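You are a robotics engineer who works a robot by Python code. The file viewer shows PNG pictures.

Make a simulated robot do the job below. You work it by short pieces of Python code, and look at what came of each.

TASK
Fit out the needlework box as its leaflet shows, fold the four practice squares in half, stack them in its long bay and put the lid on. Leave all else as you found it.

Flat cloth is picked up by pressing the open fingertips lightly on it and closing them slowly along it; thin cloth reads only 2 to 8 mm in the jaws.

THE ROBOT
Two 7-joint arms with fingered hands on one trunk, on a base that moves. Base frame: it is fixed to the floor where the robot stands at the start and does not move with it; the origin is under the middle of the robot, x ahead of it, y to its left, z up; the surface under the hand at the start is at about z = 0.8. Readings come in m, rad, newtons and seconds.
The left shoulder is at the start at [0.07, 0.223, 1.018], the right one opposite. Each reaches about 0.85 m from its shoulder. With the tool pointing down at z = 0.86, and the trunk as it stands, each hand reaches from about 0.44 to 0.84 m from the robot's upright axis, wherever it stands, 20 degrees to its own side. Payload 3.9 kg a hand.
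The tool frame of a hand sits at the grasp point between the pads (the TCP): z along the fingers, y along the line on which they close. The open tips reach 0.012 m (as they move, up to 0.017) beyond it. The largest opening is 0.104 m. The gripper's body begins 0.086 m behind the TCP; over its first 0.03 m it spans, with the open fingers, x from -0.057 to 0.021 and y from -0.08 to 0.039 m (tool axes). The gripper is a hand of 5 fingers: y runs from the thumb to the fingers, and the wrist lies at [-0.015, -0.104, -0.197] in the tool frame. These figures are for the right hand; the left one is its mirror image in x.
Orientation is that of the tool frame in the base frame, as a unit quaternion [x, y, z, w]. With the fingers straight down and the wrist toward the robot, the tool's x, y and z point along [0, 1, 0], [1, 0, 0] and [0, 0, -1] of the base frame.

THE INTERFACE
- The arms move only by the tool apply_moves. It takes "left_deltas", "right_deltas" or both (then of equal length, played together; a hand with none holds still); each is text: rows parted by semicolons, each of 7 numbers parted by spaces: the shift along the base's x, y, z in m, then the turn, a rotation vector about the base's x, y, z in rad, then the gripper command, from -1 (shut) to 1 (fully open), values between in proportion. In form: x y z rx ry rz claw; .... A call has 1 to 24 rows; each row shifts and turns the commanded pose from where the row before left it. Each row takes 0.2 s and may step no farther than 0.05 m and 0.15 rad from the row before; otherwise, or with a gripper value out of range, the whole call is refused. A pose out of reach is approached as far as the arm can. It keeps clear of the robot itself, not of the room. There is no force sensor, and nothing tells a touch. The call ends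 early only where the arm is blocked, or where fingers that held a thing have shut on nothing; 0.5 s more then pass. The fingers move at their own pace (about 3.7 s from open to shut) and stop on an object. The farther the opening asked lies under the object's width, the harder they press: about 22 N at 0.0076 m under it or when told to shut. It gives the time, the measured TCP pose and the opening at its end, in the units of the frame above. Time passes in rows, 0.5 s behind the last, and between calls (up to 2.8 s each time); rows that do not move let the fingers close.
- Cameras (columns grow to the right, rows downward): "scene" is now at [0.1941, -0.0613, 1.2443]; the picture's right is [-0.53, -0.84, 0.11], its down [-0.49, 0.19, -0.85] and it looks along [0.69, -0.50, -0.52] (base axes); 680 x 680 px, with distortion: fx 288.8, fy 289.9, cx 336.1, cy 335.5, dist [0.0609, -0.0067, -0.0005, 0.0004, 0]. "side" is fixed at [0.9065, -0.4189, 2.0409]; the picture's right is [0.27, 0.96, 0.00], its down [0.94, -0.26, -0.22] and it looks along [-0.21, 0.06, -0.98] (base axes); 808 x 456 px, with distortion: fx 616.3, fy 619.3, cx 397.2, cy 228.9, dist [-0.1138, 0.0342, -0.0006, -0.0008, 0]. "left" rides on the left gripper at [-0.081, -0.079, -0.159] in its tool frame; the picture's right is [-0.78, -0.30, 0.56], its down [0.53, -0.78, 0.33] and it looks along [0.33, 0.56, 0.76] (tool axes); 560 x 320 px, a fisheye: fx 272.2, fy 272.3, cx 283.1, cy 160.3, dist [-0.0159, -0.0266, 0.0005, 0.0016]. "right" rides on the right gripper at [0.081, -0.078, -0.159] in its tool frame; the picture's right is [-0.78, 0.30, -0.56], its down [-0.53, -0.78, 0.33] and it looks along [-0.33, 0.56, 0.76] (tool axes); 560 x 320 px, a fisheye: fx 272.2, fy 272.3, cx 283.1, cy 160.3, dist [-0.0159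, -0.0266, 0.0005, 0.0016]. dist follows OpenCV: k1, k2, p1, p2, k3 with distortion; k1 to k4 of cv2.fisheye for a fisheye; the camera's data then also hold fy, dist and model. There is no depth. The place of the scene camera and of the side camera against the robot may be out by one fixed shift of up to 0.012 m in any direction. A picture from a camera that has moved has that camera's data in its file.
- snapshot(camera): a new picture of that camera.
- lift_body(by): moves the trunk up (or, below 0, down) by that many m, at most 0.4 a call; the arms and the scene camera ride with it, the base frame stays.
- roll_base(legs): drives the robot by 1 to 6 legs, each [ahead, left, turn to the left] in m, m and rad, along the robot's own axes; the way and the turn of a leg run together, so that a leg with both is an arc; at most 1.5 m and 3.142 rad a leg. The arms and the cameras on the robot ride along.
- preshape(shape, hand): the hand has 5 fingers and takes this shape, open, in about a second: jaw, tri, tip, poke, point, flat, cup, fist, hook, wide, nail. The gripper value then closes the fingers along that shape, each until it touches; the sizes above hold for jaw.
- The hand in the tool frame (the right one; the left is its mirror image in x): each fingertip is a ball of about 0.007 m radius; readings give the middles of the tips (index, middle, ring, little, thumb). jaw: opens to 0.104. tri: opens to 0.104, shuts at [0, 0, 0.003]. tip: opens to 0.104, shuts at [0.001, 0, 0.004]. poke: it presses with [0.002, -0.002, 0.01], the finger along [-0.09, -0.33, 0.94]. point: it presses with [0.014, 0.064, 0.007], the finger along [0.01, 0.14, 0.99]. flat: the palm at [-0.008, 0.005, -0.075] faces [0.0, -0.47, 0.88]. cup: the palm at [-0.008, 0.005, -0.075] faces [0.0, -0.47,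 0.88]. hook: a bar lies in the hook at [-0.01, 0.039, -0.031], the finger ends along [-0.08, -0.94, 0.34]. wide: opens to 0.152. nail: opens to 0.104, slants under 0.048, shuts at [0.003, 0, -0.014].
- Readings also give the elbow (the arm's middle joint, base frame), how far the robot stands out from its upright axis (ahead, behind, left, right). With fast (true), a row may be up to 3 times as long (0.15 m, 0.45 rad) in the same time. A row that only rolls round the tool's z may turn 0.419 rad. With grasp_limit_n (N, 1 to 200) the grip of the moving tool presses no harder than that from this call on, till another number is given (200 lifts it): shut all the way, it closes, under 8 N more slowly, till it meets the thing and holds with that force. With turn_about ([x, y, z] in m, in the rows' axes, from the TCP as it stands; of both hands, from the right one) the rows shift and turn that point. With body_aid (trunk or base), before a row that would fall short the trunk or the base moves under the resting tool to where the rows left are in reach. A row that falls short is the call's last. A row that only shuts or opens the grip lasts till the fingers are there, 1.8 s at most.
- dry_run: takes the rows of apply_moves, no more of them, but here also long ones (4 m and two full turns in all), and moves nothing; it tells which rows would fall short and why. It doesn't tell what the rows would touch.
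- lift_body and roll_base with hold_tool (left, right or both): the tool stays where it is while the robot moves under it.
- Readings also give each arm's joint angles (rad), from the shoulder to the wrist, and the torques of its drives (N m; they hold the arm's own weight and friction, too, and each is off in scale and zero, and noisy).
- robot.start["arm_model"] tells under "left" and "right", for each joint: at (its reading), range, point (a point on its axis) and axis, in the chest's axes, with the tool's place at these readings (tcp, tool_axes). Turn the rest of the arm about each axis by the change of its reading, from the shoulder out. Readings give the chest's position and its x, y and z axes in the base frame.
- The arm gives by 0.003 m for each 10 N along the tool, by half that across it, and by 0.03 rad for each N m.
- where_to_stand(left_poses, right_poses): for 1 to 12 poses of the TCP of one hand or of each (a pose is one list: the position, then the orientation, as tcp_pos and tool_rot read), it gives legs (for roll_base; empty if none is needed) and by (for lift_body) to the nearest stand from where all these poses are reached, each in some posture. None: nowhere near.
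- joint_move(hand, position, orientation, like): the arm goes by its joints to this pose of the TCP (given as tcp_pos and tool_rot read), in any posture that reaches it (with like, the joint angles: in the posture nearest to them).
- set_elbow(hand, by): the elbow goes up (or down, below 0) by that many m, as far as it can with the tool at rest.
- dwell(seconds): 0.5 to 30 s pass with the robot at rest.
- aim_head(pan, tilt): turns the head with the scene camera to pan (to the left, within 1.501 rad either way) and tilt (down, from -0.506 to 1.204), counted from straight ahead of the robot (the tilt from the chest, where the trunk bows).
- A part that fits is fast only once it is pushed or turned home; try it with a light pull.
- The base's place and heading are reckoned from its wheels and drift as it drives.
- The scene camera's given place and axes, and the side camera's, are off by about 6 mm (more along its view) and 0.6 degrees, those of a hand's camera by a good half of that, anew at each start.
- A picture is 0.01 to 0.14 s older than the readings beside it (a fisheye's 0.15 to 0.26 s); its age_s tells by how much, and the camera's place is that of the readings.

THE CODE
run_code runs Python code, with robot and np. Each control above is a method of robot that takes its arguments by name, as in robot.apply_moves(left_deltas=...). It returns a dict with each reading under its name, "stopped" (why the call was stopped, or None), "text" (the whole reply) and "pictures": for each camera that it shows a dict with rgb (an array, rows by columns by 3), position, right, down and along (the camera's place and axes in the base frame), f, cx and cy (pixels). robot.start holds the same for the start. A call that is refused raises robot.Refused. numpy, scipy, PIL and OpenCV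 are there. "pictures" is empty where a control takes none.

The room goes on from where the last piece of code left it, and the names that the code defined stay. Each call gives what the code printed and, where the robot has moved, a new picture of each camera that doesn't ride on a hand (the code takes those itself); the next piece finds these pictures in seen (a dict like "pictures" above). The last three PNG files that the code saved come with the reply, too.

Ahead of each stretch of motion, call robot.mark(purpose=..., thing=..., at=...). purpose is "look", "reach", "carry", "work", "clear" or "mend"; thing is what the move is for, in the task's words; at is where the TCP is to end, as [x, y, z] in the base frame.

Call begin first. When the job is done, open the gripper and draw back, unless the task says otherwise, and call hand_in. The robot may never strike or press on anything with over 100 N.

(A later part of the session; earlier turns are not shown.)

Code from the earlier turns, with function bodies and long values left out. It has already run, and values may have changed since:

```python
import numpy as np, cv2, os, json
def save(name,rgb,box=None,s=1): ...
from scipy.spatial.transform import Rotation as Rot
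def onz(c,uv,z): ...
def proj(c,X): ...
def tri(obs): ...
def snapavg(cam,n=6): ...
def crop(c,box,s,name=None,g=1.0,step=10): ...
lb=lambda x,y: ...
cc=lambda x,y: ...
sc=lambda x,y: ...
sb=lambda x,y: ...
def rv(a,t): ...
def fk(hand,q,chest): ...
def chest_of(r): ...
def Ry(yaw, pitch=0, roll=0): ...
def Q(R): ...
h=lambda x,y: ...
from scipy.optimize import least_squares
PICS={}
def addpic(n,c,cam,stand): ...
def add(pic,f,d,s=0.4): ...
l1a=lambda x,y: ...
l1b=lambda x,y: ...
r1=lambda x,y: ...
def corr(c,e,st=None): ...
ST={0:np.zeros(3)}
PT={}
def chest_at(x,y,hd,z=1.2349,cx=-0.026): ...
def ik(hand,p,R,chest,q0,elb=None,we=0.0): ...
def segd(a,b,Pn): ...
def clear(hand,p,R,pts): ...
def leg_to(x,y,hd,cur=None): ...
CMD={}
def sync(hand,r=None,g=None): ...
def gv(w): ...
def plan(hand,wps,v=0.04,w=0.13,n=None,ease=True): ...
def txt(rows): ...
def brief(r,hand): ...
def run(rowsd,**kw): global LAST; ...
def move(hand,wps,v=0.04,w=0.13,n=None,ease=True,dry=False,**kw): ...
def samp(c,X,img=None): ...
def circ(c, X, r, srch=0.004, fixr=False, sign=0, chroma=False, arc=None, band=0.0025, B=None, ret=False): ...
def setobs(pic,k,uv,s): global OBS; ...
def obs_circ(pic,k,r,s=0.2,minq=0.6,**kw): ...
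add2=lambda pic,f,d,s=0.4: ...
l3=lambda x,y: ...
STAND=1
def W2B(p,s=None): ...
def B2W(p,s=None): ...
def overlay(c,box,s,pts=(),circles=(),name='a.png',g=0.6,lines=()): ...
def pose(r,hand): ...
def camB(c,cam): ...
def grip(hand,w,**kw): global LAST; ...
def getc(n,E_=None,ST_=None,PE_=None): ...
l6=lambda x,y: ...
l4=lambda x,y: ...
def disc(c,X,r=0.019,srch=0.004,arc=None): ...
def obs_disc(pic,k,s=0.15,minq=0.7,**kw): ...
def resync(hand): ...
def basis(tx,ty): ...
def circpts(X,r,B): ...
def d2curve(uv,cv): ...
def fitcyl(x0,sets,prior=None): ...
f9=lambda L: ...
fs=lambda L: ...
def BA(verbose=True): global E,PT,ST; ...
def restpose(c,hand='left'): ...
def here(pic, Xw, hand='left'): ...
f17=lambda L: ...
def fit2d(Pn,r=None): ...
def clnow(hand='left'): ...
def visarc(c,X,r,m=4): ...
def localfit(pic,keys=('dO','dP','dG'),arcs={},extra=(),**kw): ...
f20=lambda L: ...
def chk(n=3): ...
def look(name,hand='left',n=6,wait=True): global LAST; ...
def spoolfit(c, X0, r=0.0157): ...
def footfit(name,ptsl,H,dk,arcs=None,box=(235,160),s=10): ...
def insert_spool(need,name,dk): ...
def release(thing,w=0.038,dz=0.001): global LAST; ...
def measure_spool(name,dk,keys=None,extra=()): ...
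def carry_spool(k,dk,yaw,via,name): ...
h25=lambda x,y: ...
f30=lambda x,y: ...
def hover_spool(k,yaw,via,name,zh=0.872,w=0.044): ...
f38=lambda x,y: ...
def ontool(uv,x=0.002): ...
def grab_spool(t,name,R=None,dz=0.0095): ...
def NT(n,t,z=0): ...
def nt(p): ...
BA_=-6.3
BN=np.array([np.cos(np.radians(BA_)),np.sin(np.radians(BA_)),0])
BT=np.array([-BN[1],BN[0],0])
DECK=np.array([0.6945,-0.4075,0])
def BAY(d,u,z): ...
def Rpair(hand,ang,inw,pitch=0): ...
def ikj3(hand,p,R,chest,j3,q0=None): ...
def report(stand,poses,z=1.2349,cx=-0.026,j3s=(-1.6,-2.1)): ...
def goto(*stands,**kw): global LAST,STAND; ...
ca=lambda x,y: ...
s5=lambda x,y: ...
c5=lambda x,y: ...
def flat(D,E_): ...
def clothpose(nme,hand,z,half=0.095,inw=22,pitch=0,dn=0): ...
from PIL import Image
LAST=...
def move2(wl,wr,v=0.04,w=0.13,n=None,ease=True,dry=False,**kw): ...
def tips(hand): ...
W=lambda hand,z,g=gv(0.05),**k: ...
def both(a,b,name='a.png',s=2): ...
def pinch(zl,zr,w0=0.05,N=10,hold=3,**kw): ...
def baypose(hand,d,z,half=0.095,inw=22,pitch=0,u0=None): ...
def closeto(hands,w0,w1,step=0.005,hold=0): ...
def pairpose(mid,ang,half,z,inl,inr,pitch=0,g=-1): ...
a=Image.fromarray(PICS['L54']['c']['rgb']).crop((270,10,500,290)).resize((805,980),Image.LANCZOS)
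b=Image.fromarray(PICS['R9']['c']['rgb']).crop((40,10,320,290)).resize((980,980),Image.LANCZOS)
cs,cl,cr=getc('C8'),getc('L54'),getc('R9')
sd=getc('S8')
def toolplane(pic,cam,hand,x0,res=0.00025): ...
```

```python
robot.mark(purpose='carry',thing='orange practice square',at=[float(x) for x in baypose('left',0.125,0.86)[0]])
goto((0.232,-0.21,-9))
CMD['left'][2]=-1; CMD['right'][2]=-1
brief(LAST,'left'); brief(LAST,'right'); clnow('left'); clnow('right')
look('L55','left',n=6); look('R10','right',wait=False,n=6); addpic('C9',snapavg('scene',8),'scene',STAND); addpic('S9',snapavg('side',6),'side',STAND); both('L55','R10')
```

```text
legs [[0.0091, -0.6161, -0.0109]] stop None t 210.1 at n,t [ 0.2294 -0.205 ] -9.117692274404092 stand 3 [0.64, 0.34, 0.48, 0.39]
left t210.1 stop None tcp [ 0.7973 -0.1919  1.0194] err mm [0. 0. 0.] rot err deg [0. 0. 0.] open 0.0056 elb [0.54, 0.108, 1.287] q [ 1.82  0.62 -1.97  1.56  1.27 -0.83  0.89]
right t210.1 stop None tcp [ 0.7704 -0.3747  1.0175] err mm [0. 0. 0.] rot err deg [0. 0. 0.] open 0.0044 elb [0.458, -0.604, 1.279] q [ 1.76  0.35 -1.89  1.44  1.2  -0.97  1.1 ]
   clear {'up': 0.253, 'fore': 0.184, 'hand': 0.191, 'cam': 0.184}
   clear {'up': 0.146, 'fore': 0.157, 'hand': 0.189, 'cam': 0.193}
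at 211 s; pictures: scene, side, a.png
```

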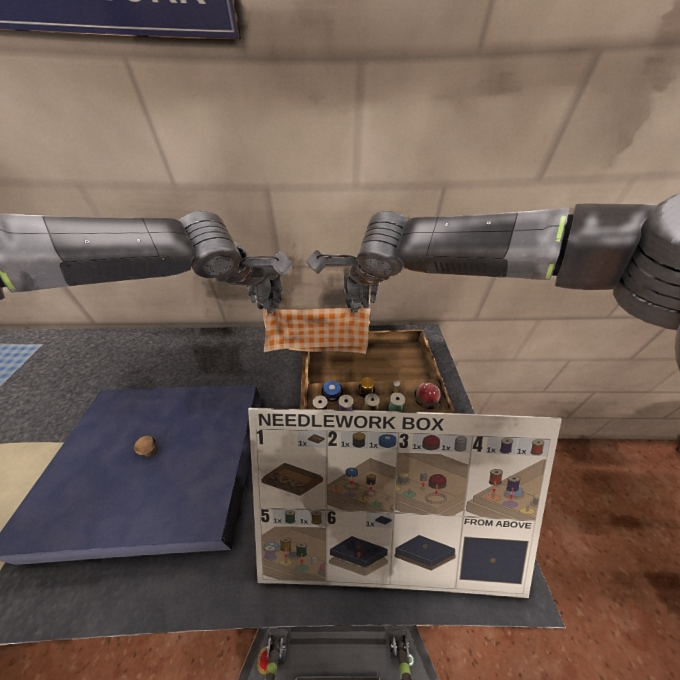

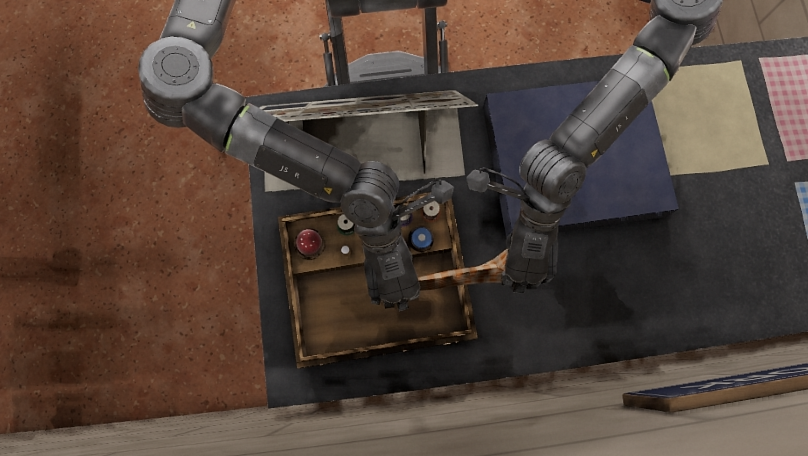

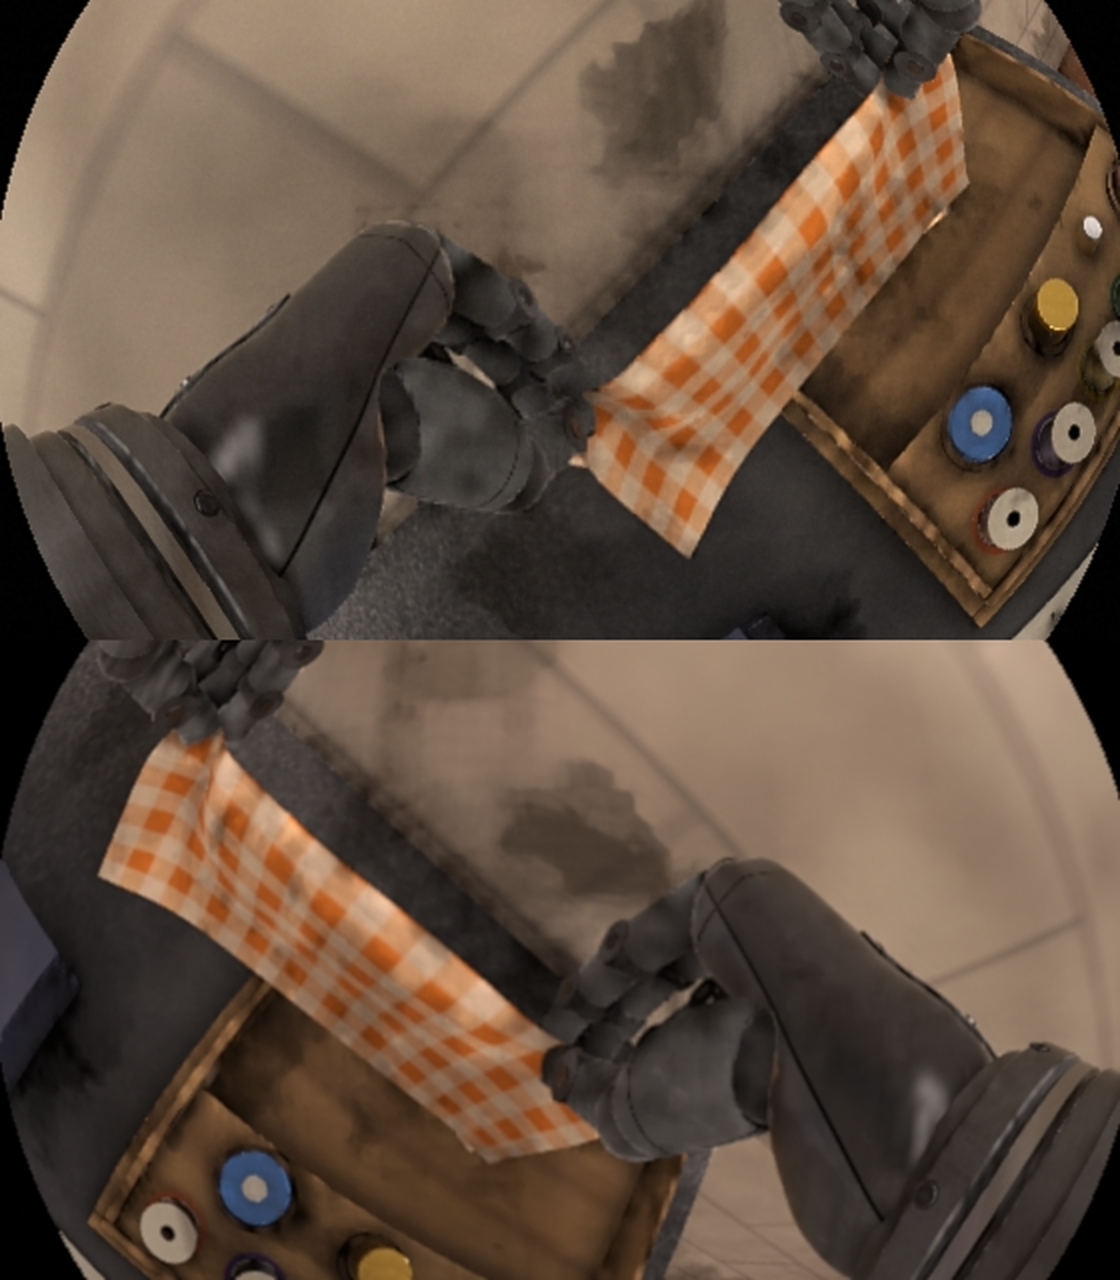

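```python
def refine_blob(c,uv,r,dark=True):
    g=c['rgb'].astype(float); u,v=uv
    g=g.mean(2) if dark else g[...,0]
    for _ in range(6):
        ys,xs=np.mgrid[int(v)-int(r)-1:int(v)+int(r)+3,int(u)-int(r)-1:int(u)+int(r)+3]; m=(xs-u)**2+(ys-v)**2<=r*r
        ys=np.clip(ys,0,g.shape[0]-1); xs=np.clip(xs,0,g.shape[1]-1)
        a=g[ys,xs]; lo,hi=a[m].min(),a[m].max(); w=((hi+lo)/2-a) if dark else (a-(hi+lo)/2); w=np.clip(w,0,None)*m
        u,v=(w*xs).sum()/w.sum(),(w*ys).sum()/w.sum()
    return np.array([u,v])
def reloc(obs,wang=1.0):
    # obs: (pic, world point, pixel); solves the present stand's correction
    s0=ST[STAND].copy()
    def f(x):
        ST[STAND]=s0+x; r=[(proj(getc(pn),X)-np.array(uv)) for pn,X,uv in obs]; return np.r_[np.concatenate(r),x[2]/0.01*wang]
    s=least_squares(f,np.zeros(3),x_scale=0.01); ST[STAND]=s0+s.x; print('stand',STAND,'corr',np.round(s.x,4),'->',np.round(ST[STAND],4),'res',np.round(s.fun[:-1],1))
ob=[]
for pn,items in {'L55':dict(sO=(506.5,259.2),sP=(536.7,216.2),tp=(490.5,210)),'C9':dict(sO=(319.5,402),sP=(345.5,402),sY=(372.5,401),sG=(398,400.5),tp=(332,387)),'R10':dict(sO=(83.5,296),tp=(127,274))}.items():
    for k,uv in items.items():
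        u2=refine_blob(PICS[pn]['c'],uv,(7 if k=='tp' else 6) if pn[0]!='C' else 3.2,dark=k!='tp'); print(pn,k,np.round(u2,1),np.round(proj(getc(pn),PT[k]),1))
        if pn[0]!='R': ob.append((pn,PT[k],u2))
reloc(ob)
for k in ('sO','tp'): print(k,proj(getc('R10'),PT[k]))
bayl=[BAY(0,.1575,.851),BAY(0,-.1575,.851),BAY(.161,-.1575,.859),BAY(.161,.1575,.859),BAY(0,.1575,.851)]
overlay(getc('S9'),(260,170,500,380),5,lines=[bayl],name='a.png'); overlay(getc('L55'),(360,0,560,320),4,lines=[bayl],name='b.png');
```

```text
L55 sO [506.4 259. ] [510.6 255.7]
L55 sP [536.7 215.8] [540.1 212.5]
L55 tp [490.5 211.1] [494.3 207.7]
C9 sO [319.7 401.2] [322.6 402. ]
C9 sP [345.8 400.3] [348.7 400.9]
C9 sY [372.1 399. ] [374.8 399.5]
C9 sG [397.2 398.1] [400.2 398.5]
C9 tp [331.5 386.5] [334.2 387.1]
R10 sO [ 83.5 296. ] [ 84.8 299.9]
R10 tp [126.9 273.8] [127.8 277.5]
stand 3 corr [-0.0023 -0.0056  0.    ] -> [ 0.0014 -0.0026  0.0069] res [-0.1  0.2 -0.1  0.2 -0.1 -0.2  0.2  0.2  0.2  0.1 -0.1 -0.1  0.2 -0.1
  0.1  0.1]
sO [ 80.961  295.0146]
tp [124.187  273.0581]
at 211 s; pictures: a.png, b.png
```

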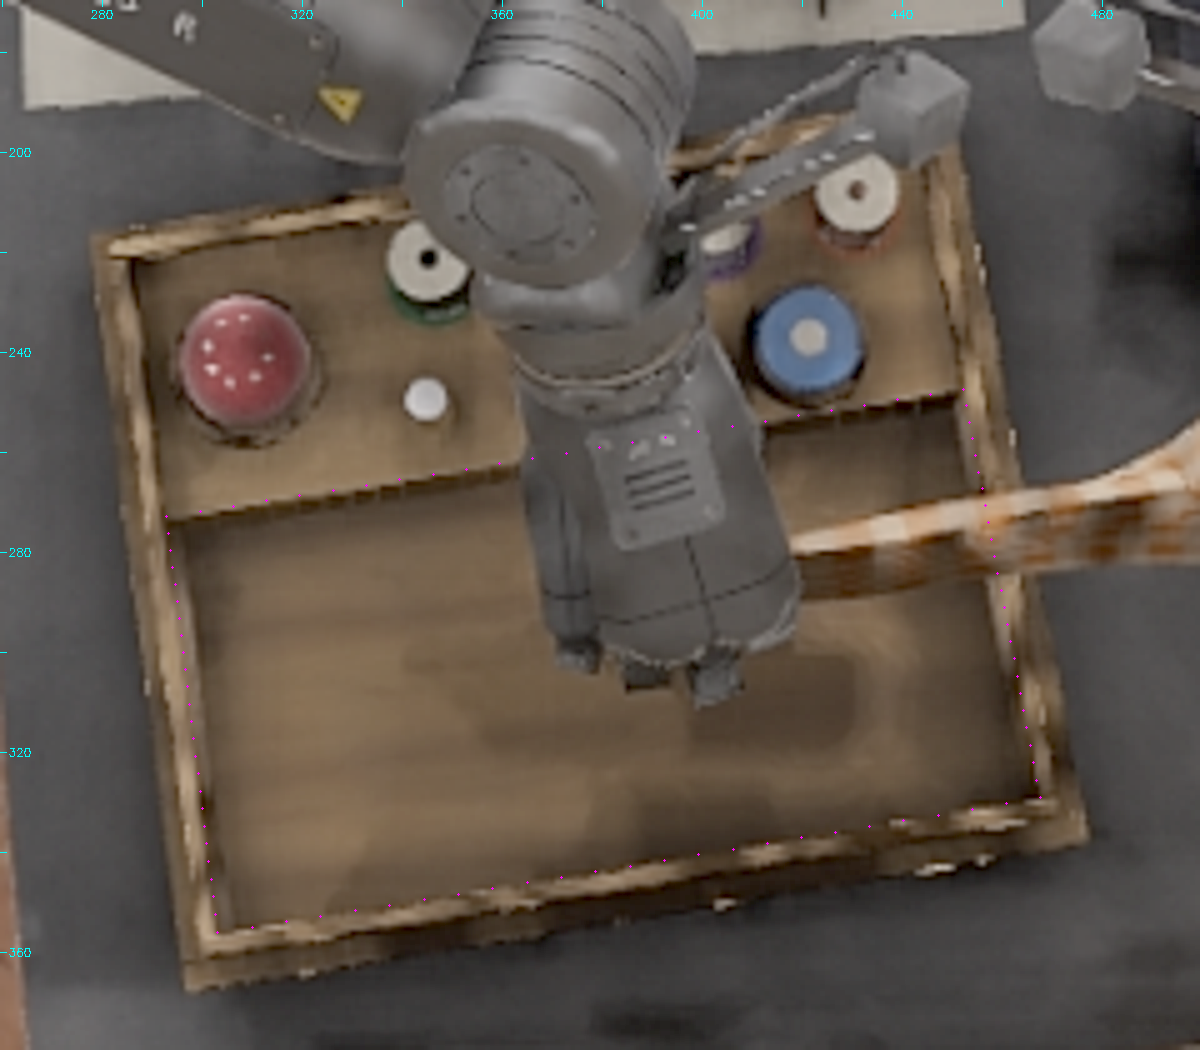

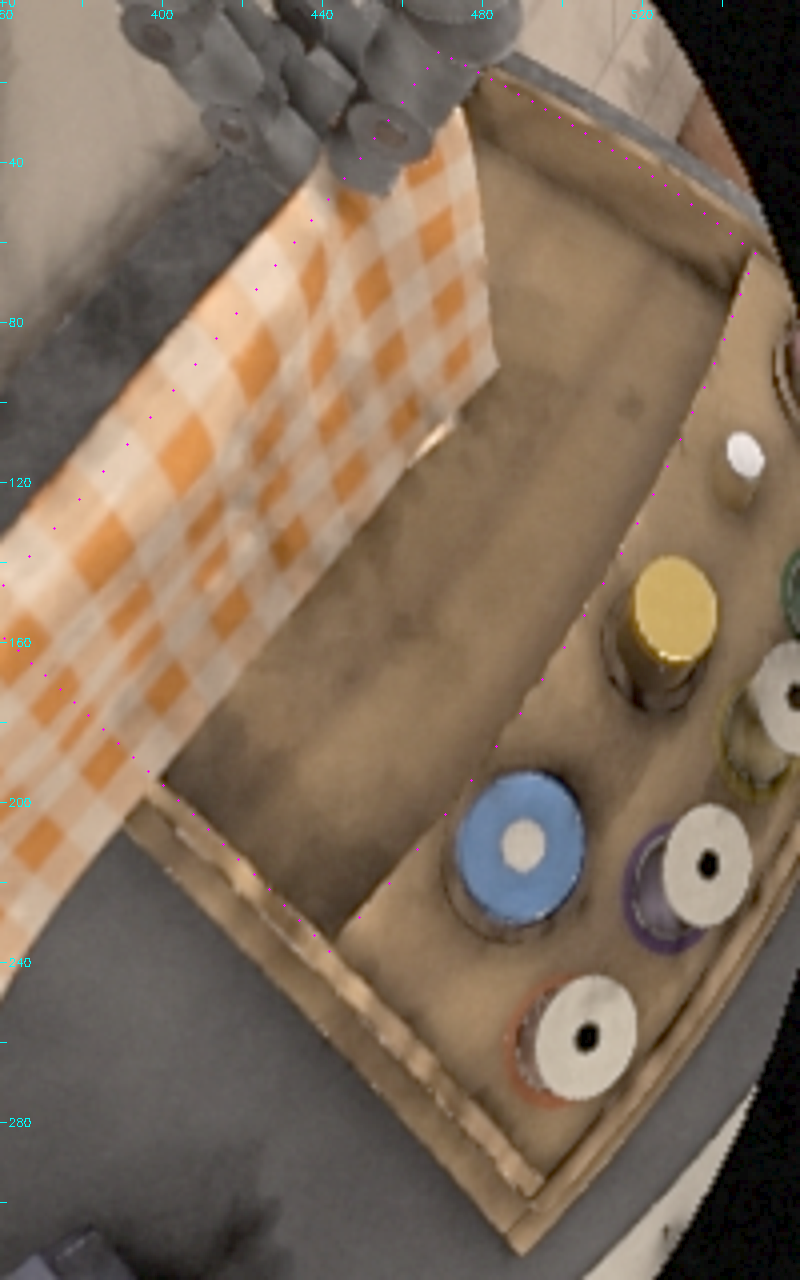

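```python
def bp(d,z,half=0.093,inl=15,inr=9,pitch=0,u=0.0,g=-1):
    return pairpose(W2B(BAY(d,u,z)),BA_-np.degrees(ST[STAND][2]),half,z,inl,inr,pitch,g)
def bayof(p):
    v=B2W(p)-DECK; return np.round([v@BN,v@BT,p[2]],4)
def chk(path):
    ch=chest_of(LAST)
    for i,hand in enumerate(('left','right')):
        q=np.array(LAST[hand+'_joint angles']); out=[]
        for P in path:
            p,R=P[i][0],P[i][1]; q,e,pts=ikj3(hand,p,R,ch,q[2],q); pw=[B2W(x) for x in pts]; cl_=clear(hand,B2W(p),R,pw); out.append('e%.3f c%.3f'%(e,min(cl_.values())))
        print(hand,out,np.round(q,2))
print(bayof(LAST['left_tcp_pos']),bayof(LAST['right_tcp_pos']))
path=[bp(0.035,1.012,u=0.02),bp(0.021,0.975,inl=12),bp(0.024,0.946,inl=12),bp(0.075,0.897,inl=12,pitch=2),bp(0.119,0.849,inl=12,pitch=5)]
chk(path)
move2([P[0] for P in path],[P[1] for P in path],v=0.016,dry=True)
```

```text
[0.0808 0.226  1.0196] [0.0755 0.0414 1.0175]
left ['e0.000 c0.146', 'e0.000 c0.112', 'e0.000 c0.094', 'e0.000 c0.082', 'e0.000 c0.065'] [ 1.41  0.13 -1.97  1.05  0.84 -0.73  1.27]
right ['e0.000 c0.138', 'e0.000 c0.106', 'e0.000 c0.086', 'e0.000 c0.068', 'e0.000 c0.045'] [ 1.39  0.52 -1.89  1.17  0.93 -0.55  0.93]
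24 every row is in reach
left fingertips at the last pose, as now bent (base frame): [[0.829, -0.341, 0.846], [0.83, -0.323, 0.847], [0.832, -0.307, 0.849], [0.837, -0.293, 0.863], [0.817, -0.332, 0.849]]
right fingertips at the last pose, as now bent (base frame): [[0.807, -0.509, 0.846], [0.808, -0.526, 0.846], [0.804, -0.543, 0.85], [0.805, -0.558, 0.862], [0.794, -0.515, 0.849]]
at 211 s; pictures: scene, side
```

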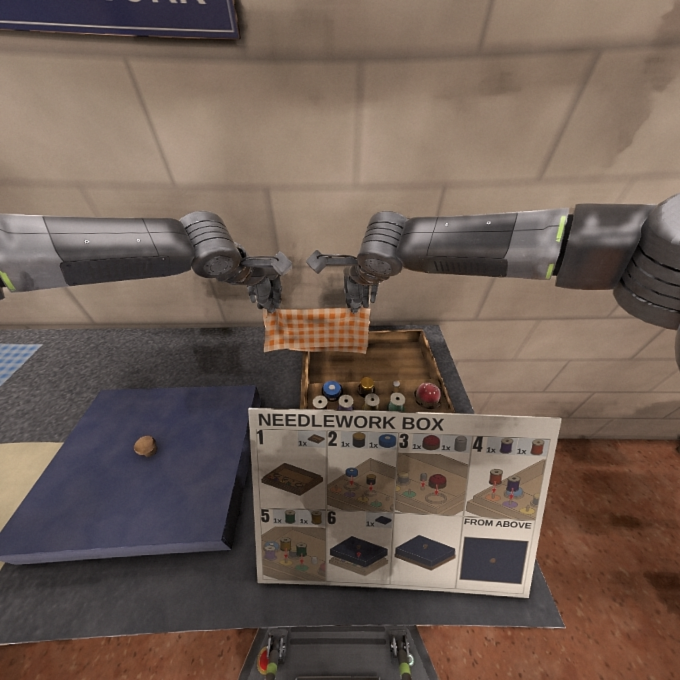

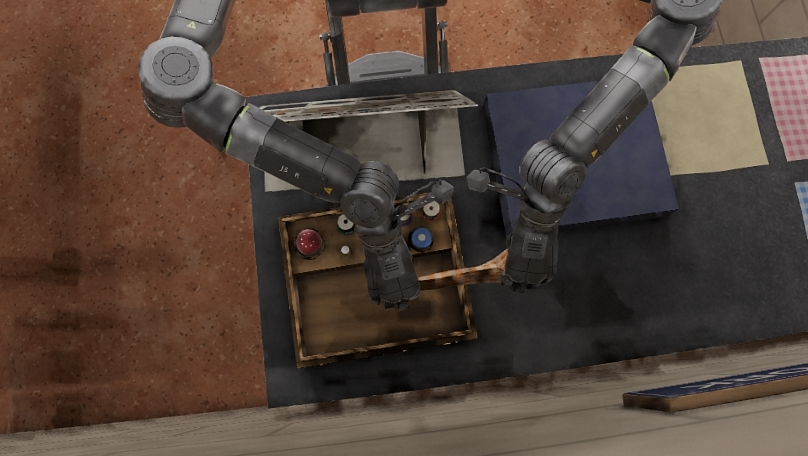

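```python
path=[bp(0.04,1.012,u=0.025),bp(0.026,0.985,inl=14),bp(0.024,0.953,inl=13)]
move2([P[0] for P in path],[P[1] for P in path],v=0.018); clnow('left'); clnow('right')
def looks(k,wait=True,n=4):
    look('L%d'%k,'left',n=n,wait=wait); look('R%d'%k,'right',wait=False,n=n); addpic('S%d'%k,snapavg('side',n),'side',STAND); addpic('C%d'%k,snapavg('scene',n),'scene',STAND); both('L%d'%k,'R%d'%k)
looks(56,wait=False); save('b.png',PICS['S56']['c']['rgb'],(260,170,500,380),5)
```

```text
left t214.6 stop None tcp [ 0.7246 -0.3205  0.9529] err mm [-0.3 -1.8 -0.1] rot err deg [ 0.36 -0.31 -0.26] open 0.0056 elb [0.569, 0.005, 1.26] q [ 1.7   0.29 -1.99  1.6   0.98 -0.98  1.42]
right t214.6 stop None tcp [ 0.7032 -0.5044  0.9529] err mm [-0.1 -1.  -0.1] rot err deg [ 0.   -0.16 -0.2 ] open 0.0044 elb [0.38, -0.708, 1.249] q [ 1.69  0.76 -1.98  1.72  1.   -0.82  1.07]
   clear {'up': 0.189, 'fore': 0.096, 'hand': 0.103, 'cam': 0.113}
   clear {'up': 0.159, 'fore': 0.092, 'hand': 0.117, 'cam': 0.122}
at 215 s; pictures: scene, side, a.png, b.png
```

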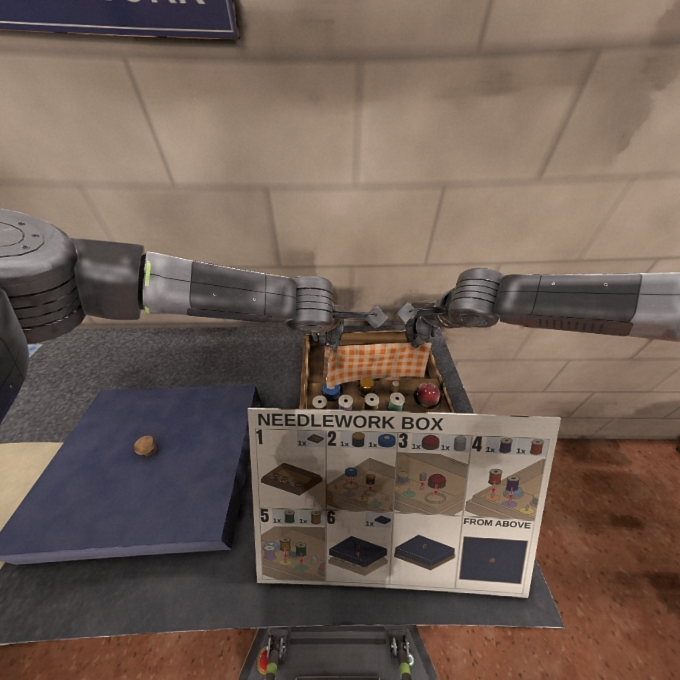

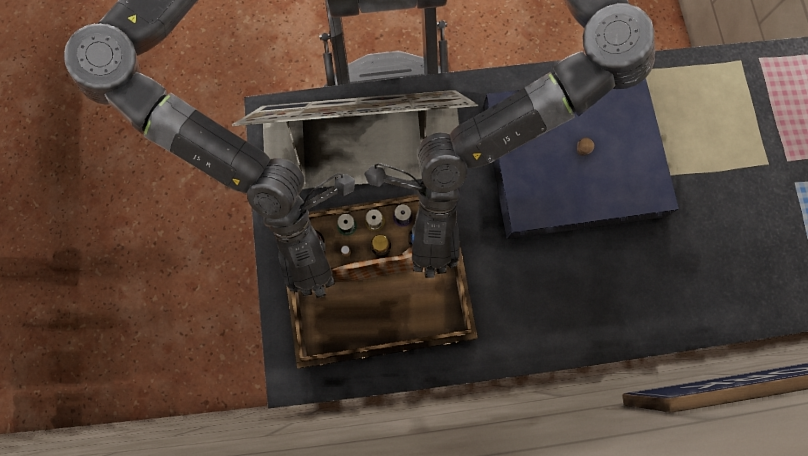

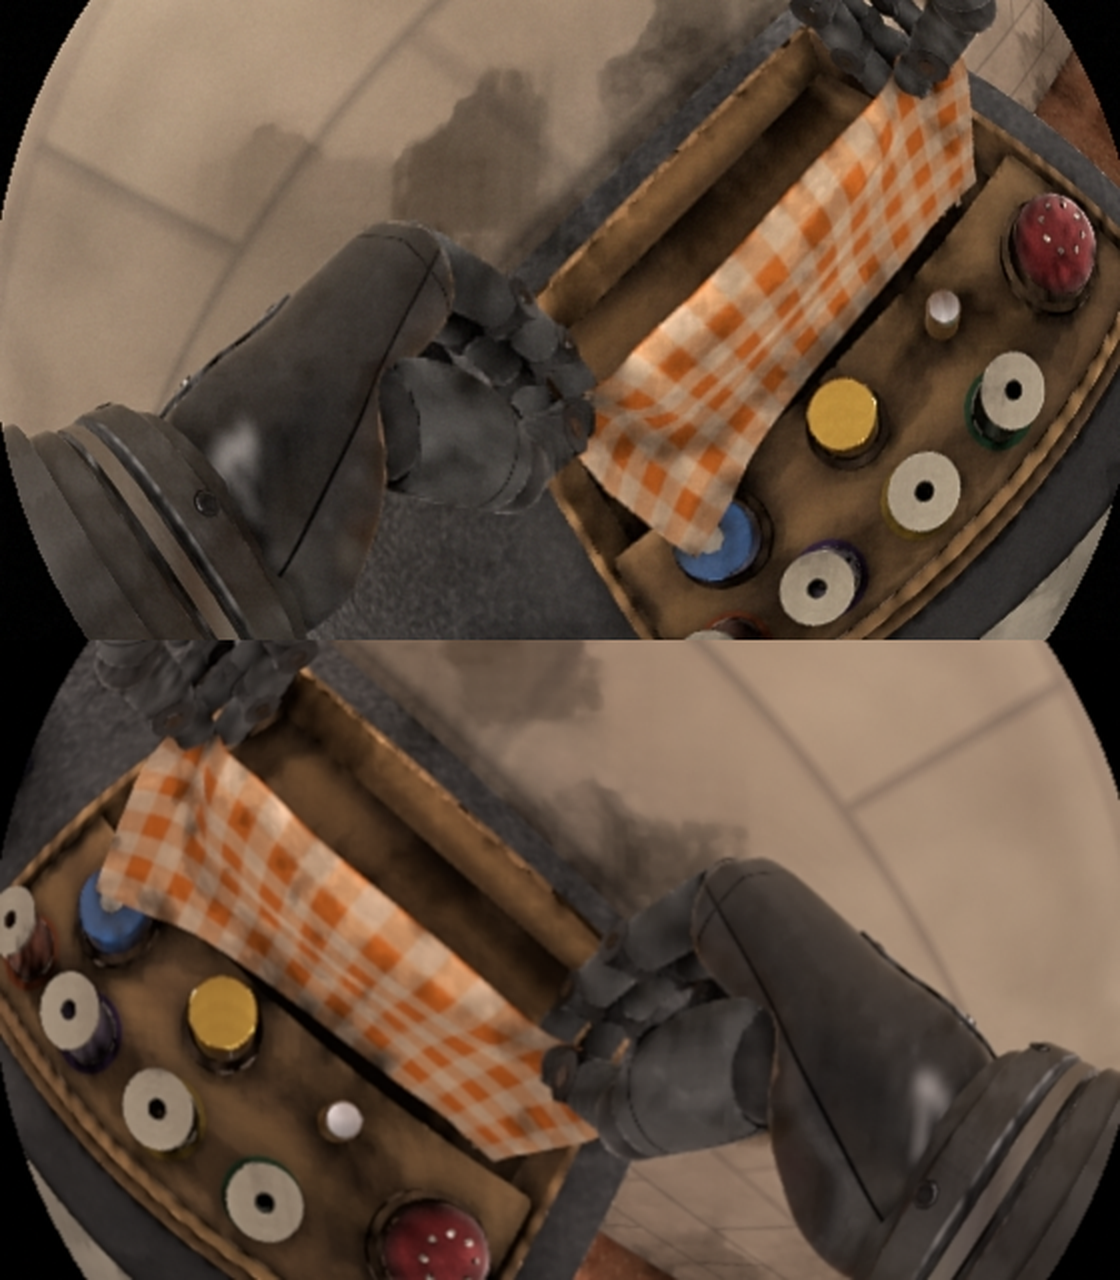

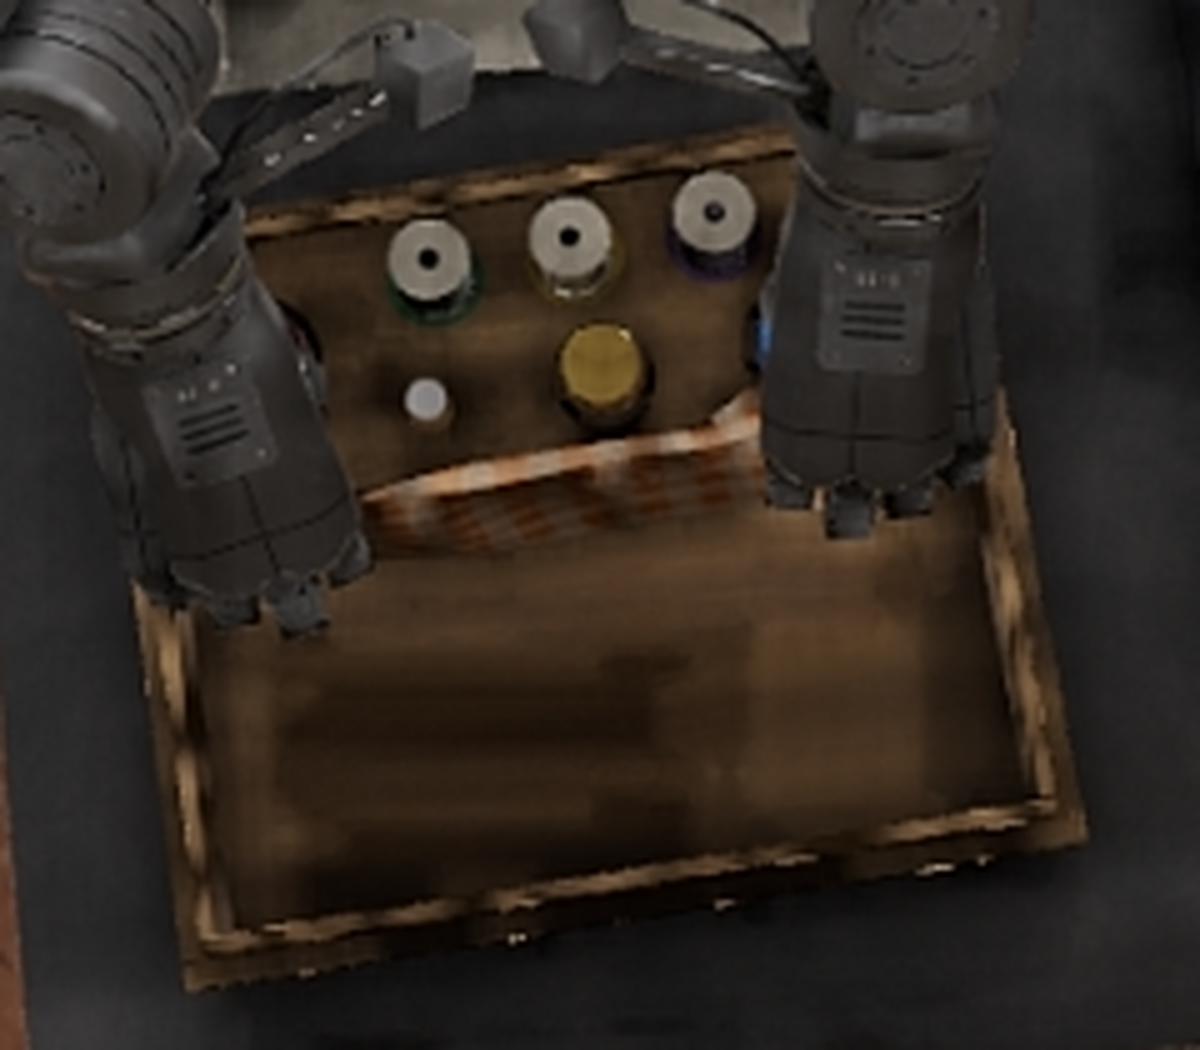

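```python
looks(56,wait=False,n=10)
a=crop(PICS['S9']['c'],(400,240,570,310),8,g=0.6); b=crop(PICS['S56']['c'],(300,230,470,300),8,g=0.6)
Image.fromarray(np.vstack([a,b])).save('a.png')
for uv in [(345,282),(370,277),(400,273),(412,271)]:
    X=onz(getc('S56'),uv,0.822); print(np.round([(X-DECK)@BN,(X-DECK)@BT],3))
```

```text
[ 0.029 -0.061]
[ 0.027 -0.011]
[0.029 0.049]
[0.029 0.073]
at 215 s; pictures: a.png
```

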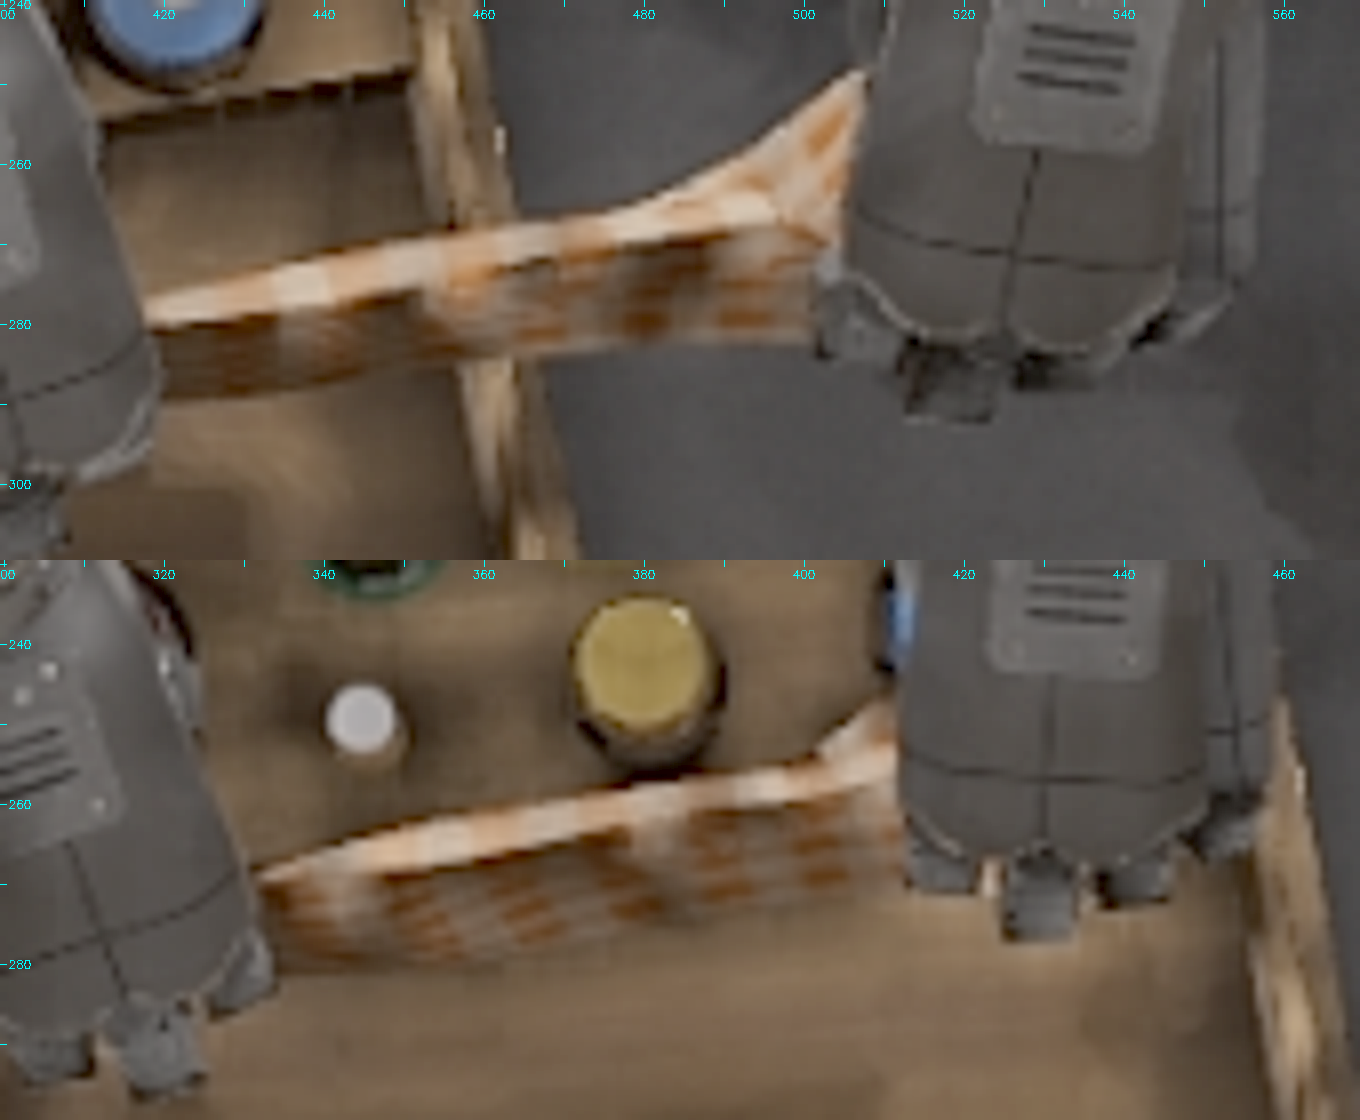

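```python
path=[bp(0.004,0.952,inl=13),bp(0.007,0.943,inl=13),bp(0.025,0.926,inl=13),bp(0.052,0.907,inl=13,pitch=1),bp(0.088,0.881,inl=13,pitch=3),bp(0.118,0.849,inl=13,pitch=5)]
chk(path)
move2([P[0] for P in path],[P[1] for P in path],v=0.010); clnow('left'); clnow('right')
looks(57); save('b.png',PICS['S57']['c']['rgb'],(260,170,500,380),5)
```

```text
left ['e0.000 c0.086', 'e0.000 c0.082', 'e0.000 c0.082', 'e0.000 c0.081', 'e0.000 c0.077', 'e0.000 c0.066'] [ 1.42  0.14 -1.99  1.05  0.85 -0.71  1.26]
right ['e0.000 c0.088', 'e0.000 c0.082', 'e0.000 c0.078', 'e0.000 c0.075', 'e0.000 c0.067', 'e0.000 c0.052'] [ 1.44  0.5  -1.98  1.18  0.94 -0.52  0.99]
left t219.3 stop None tcp [ 0.8184 -0.3313  0.8486] err mm [ 0.1 -1.6 -0.4] rot err deg [ 0.12 -0.13 -0.18] open 0.0056 elb [0.566, -0.051, 1.178] q [ 1.45  0.12 -2.06  1.05  0.88 -0.68  1.31]
right t219.3 stop None tcp [ 0.7969 -0.5156  0.849 ] err mm [ 0.3 -1.2  0. ] rot err deg [0.19 0.1  0.05] open 0.0044 elb [0.433, -0.646, 1.179] q [ 1.44  0.5  -1.99  1.18  0.94 -0.51  1.  ]
   clear {'up': 0.102, 'fore': 0.065, 'hand': 0.155, 'cam': 0.19}
   clear {'up': 0.067, 'fore': 0.048, 'hand': 0.172, 'cam': 0.198}
at 220 s; pictures: scene, side, a.png, b.png
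```

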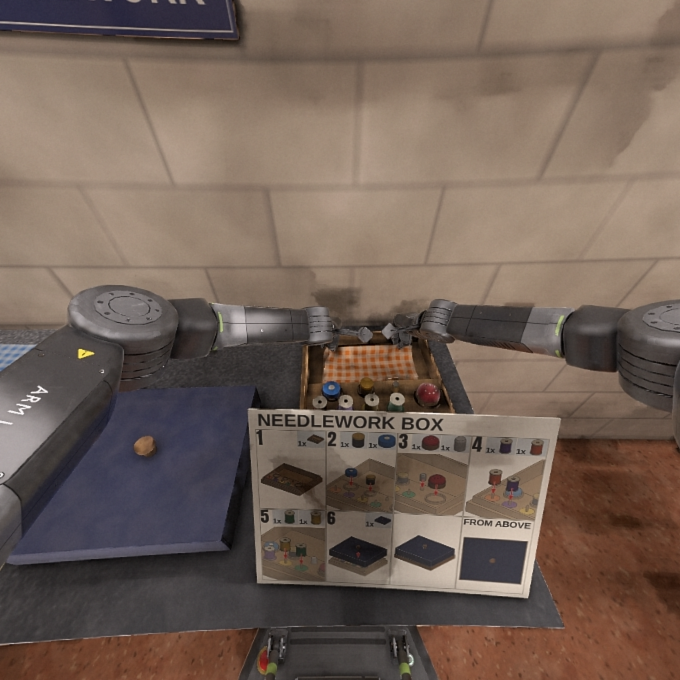

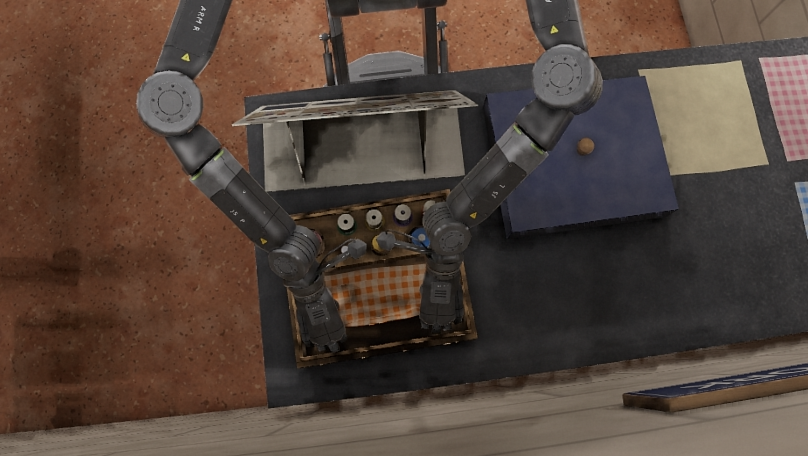

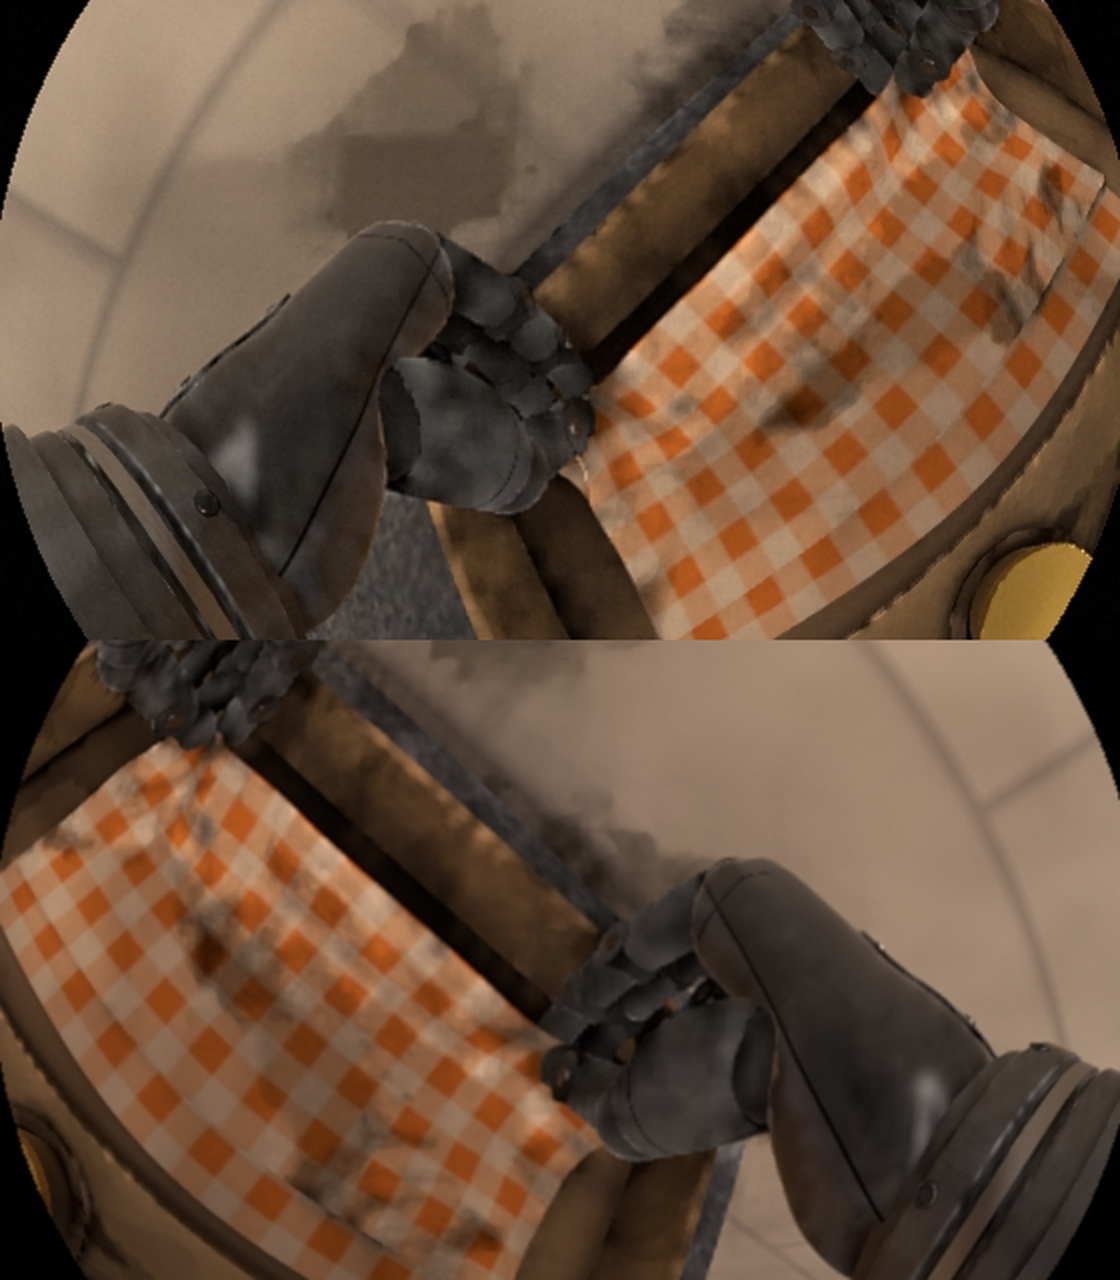

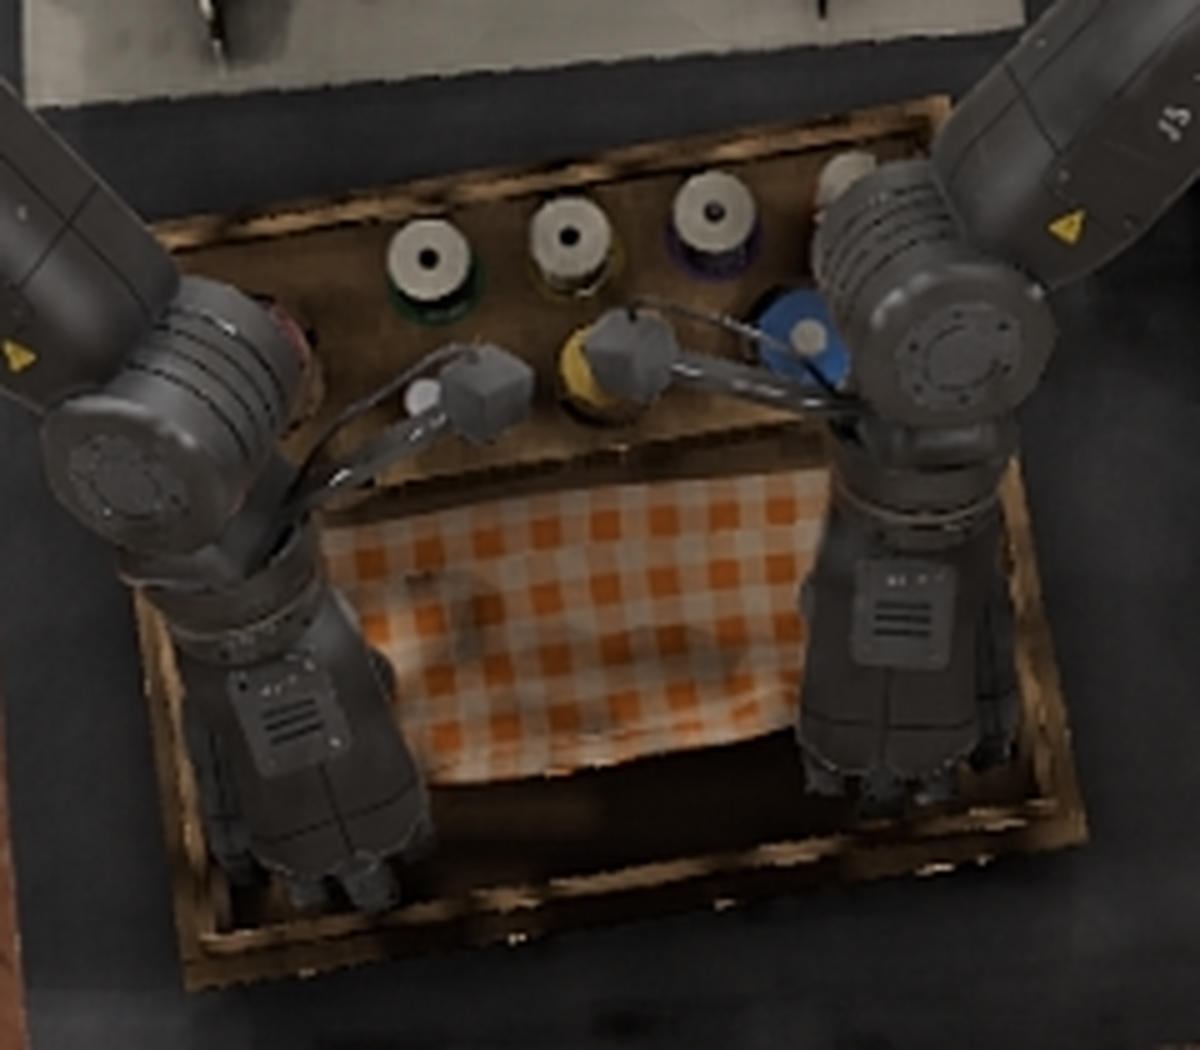

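```python
robot.mark(purpose='clear',thing='orange practice square',at=[float(x) for x in bp(0.10,0.90)[0][0]])
path=[bp(0.106,0.851,inl=13,pitch=5,g=gv(0.026)),bp(0.100,0.868,inl=13,pitch=5,g=gv(0.034)),bp(0.085,0.90,inl=13,pitch=5,g=gv(0.034))]
a1,e1=plan('left',[path[0][0]],n=6,ease=False); b1,f1=plan('right',[path[0][1]],n=6,ease=False)
CMD['left']=e1; CMD['right']=f1
a2,e2=plan('left',[P[0] for P in path[1:]],n=6); b2,f2=plan('right',[P[1] for P in path[1:]],n=6)
ok=run({'left':np.vstack([a1,a2]),'right':np.vstack([b1,b2])}); CMD['left']=e2; CMD['right']=f2; brief(LAST,'left'); brief(LAST,'right')
if not ok: sync('left'); sync('right')
looks(58,n=6); save('b.png',PICS['S58']['c']['rgb'],(260,170,500,380),5)
```

```text
left t222.9 stop None tcp [ 0.7852 -0.3265  0.8996] err mm [-0.3 -0.7 -0.4] rot err deg [ 0.08 -0.29 -0.02] open 0.034 elb [0.571, -0.021, 1.217] q [ 1.57  0.22 -2.04  1.33  0.84 -0.82  1.41]
right t222.9 stop None tcp [ 0.7635 -0.5116  0.8998] err mm [-0.3 -1.1 -0.2] rot err deg [ 0.03 -0.07  0.05] open 0.0332 elb [0.41, -0.68, 1.211] q [ 1.54  0.63 -1.97  1.45  0.87 -0.64  1.08]
at 223 s; pictures: scene, side, a.png, b.png
```

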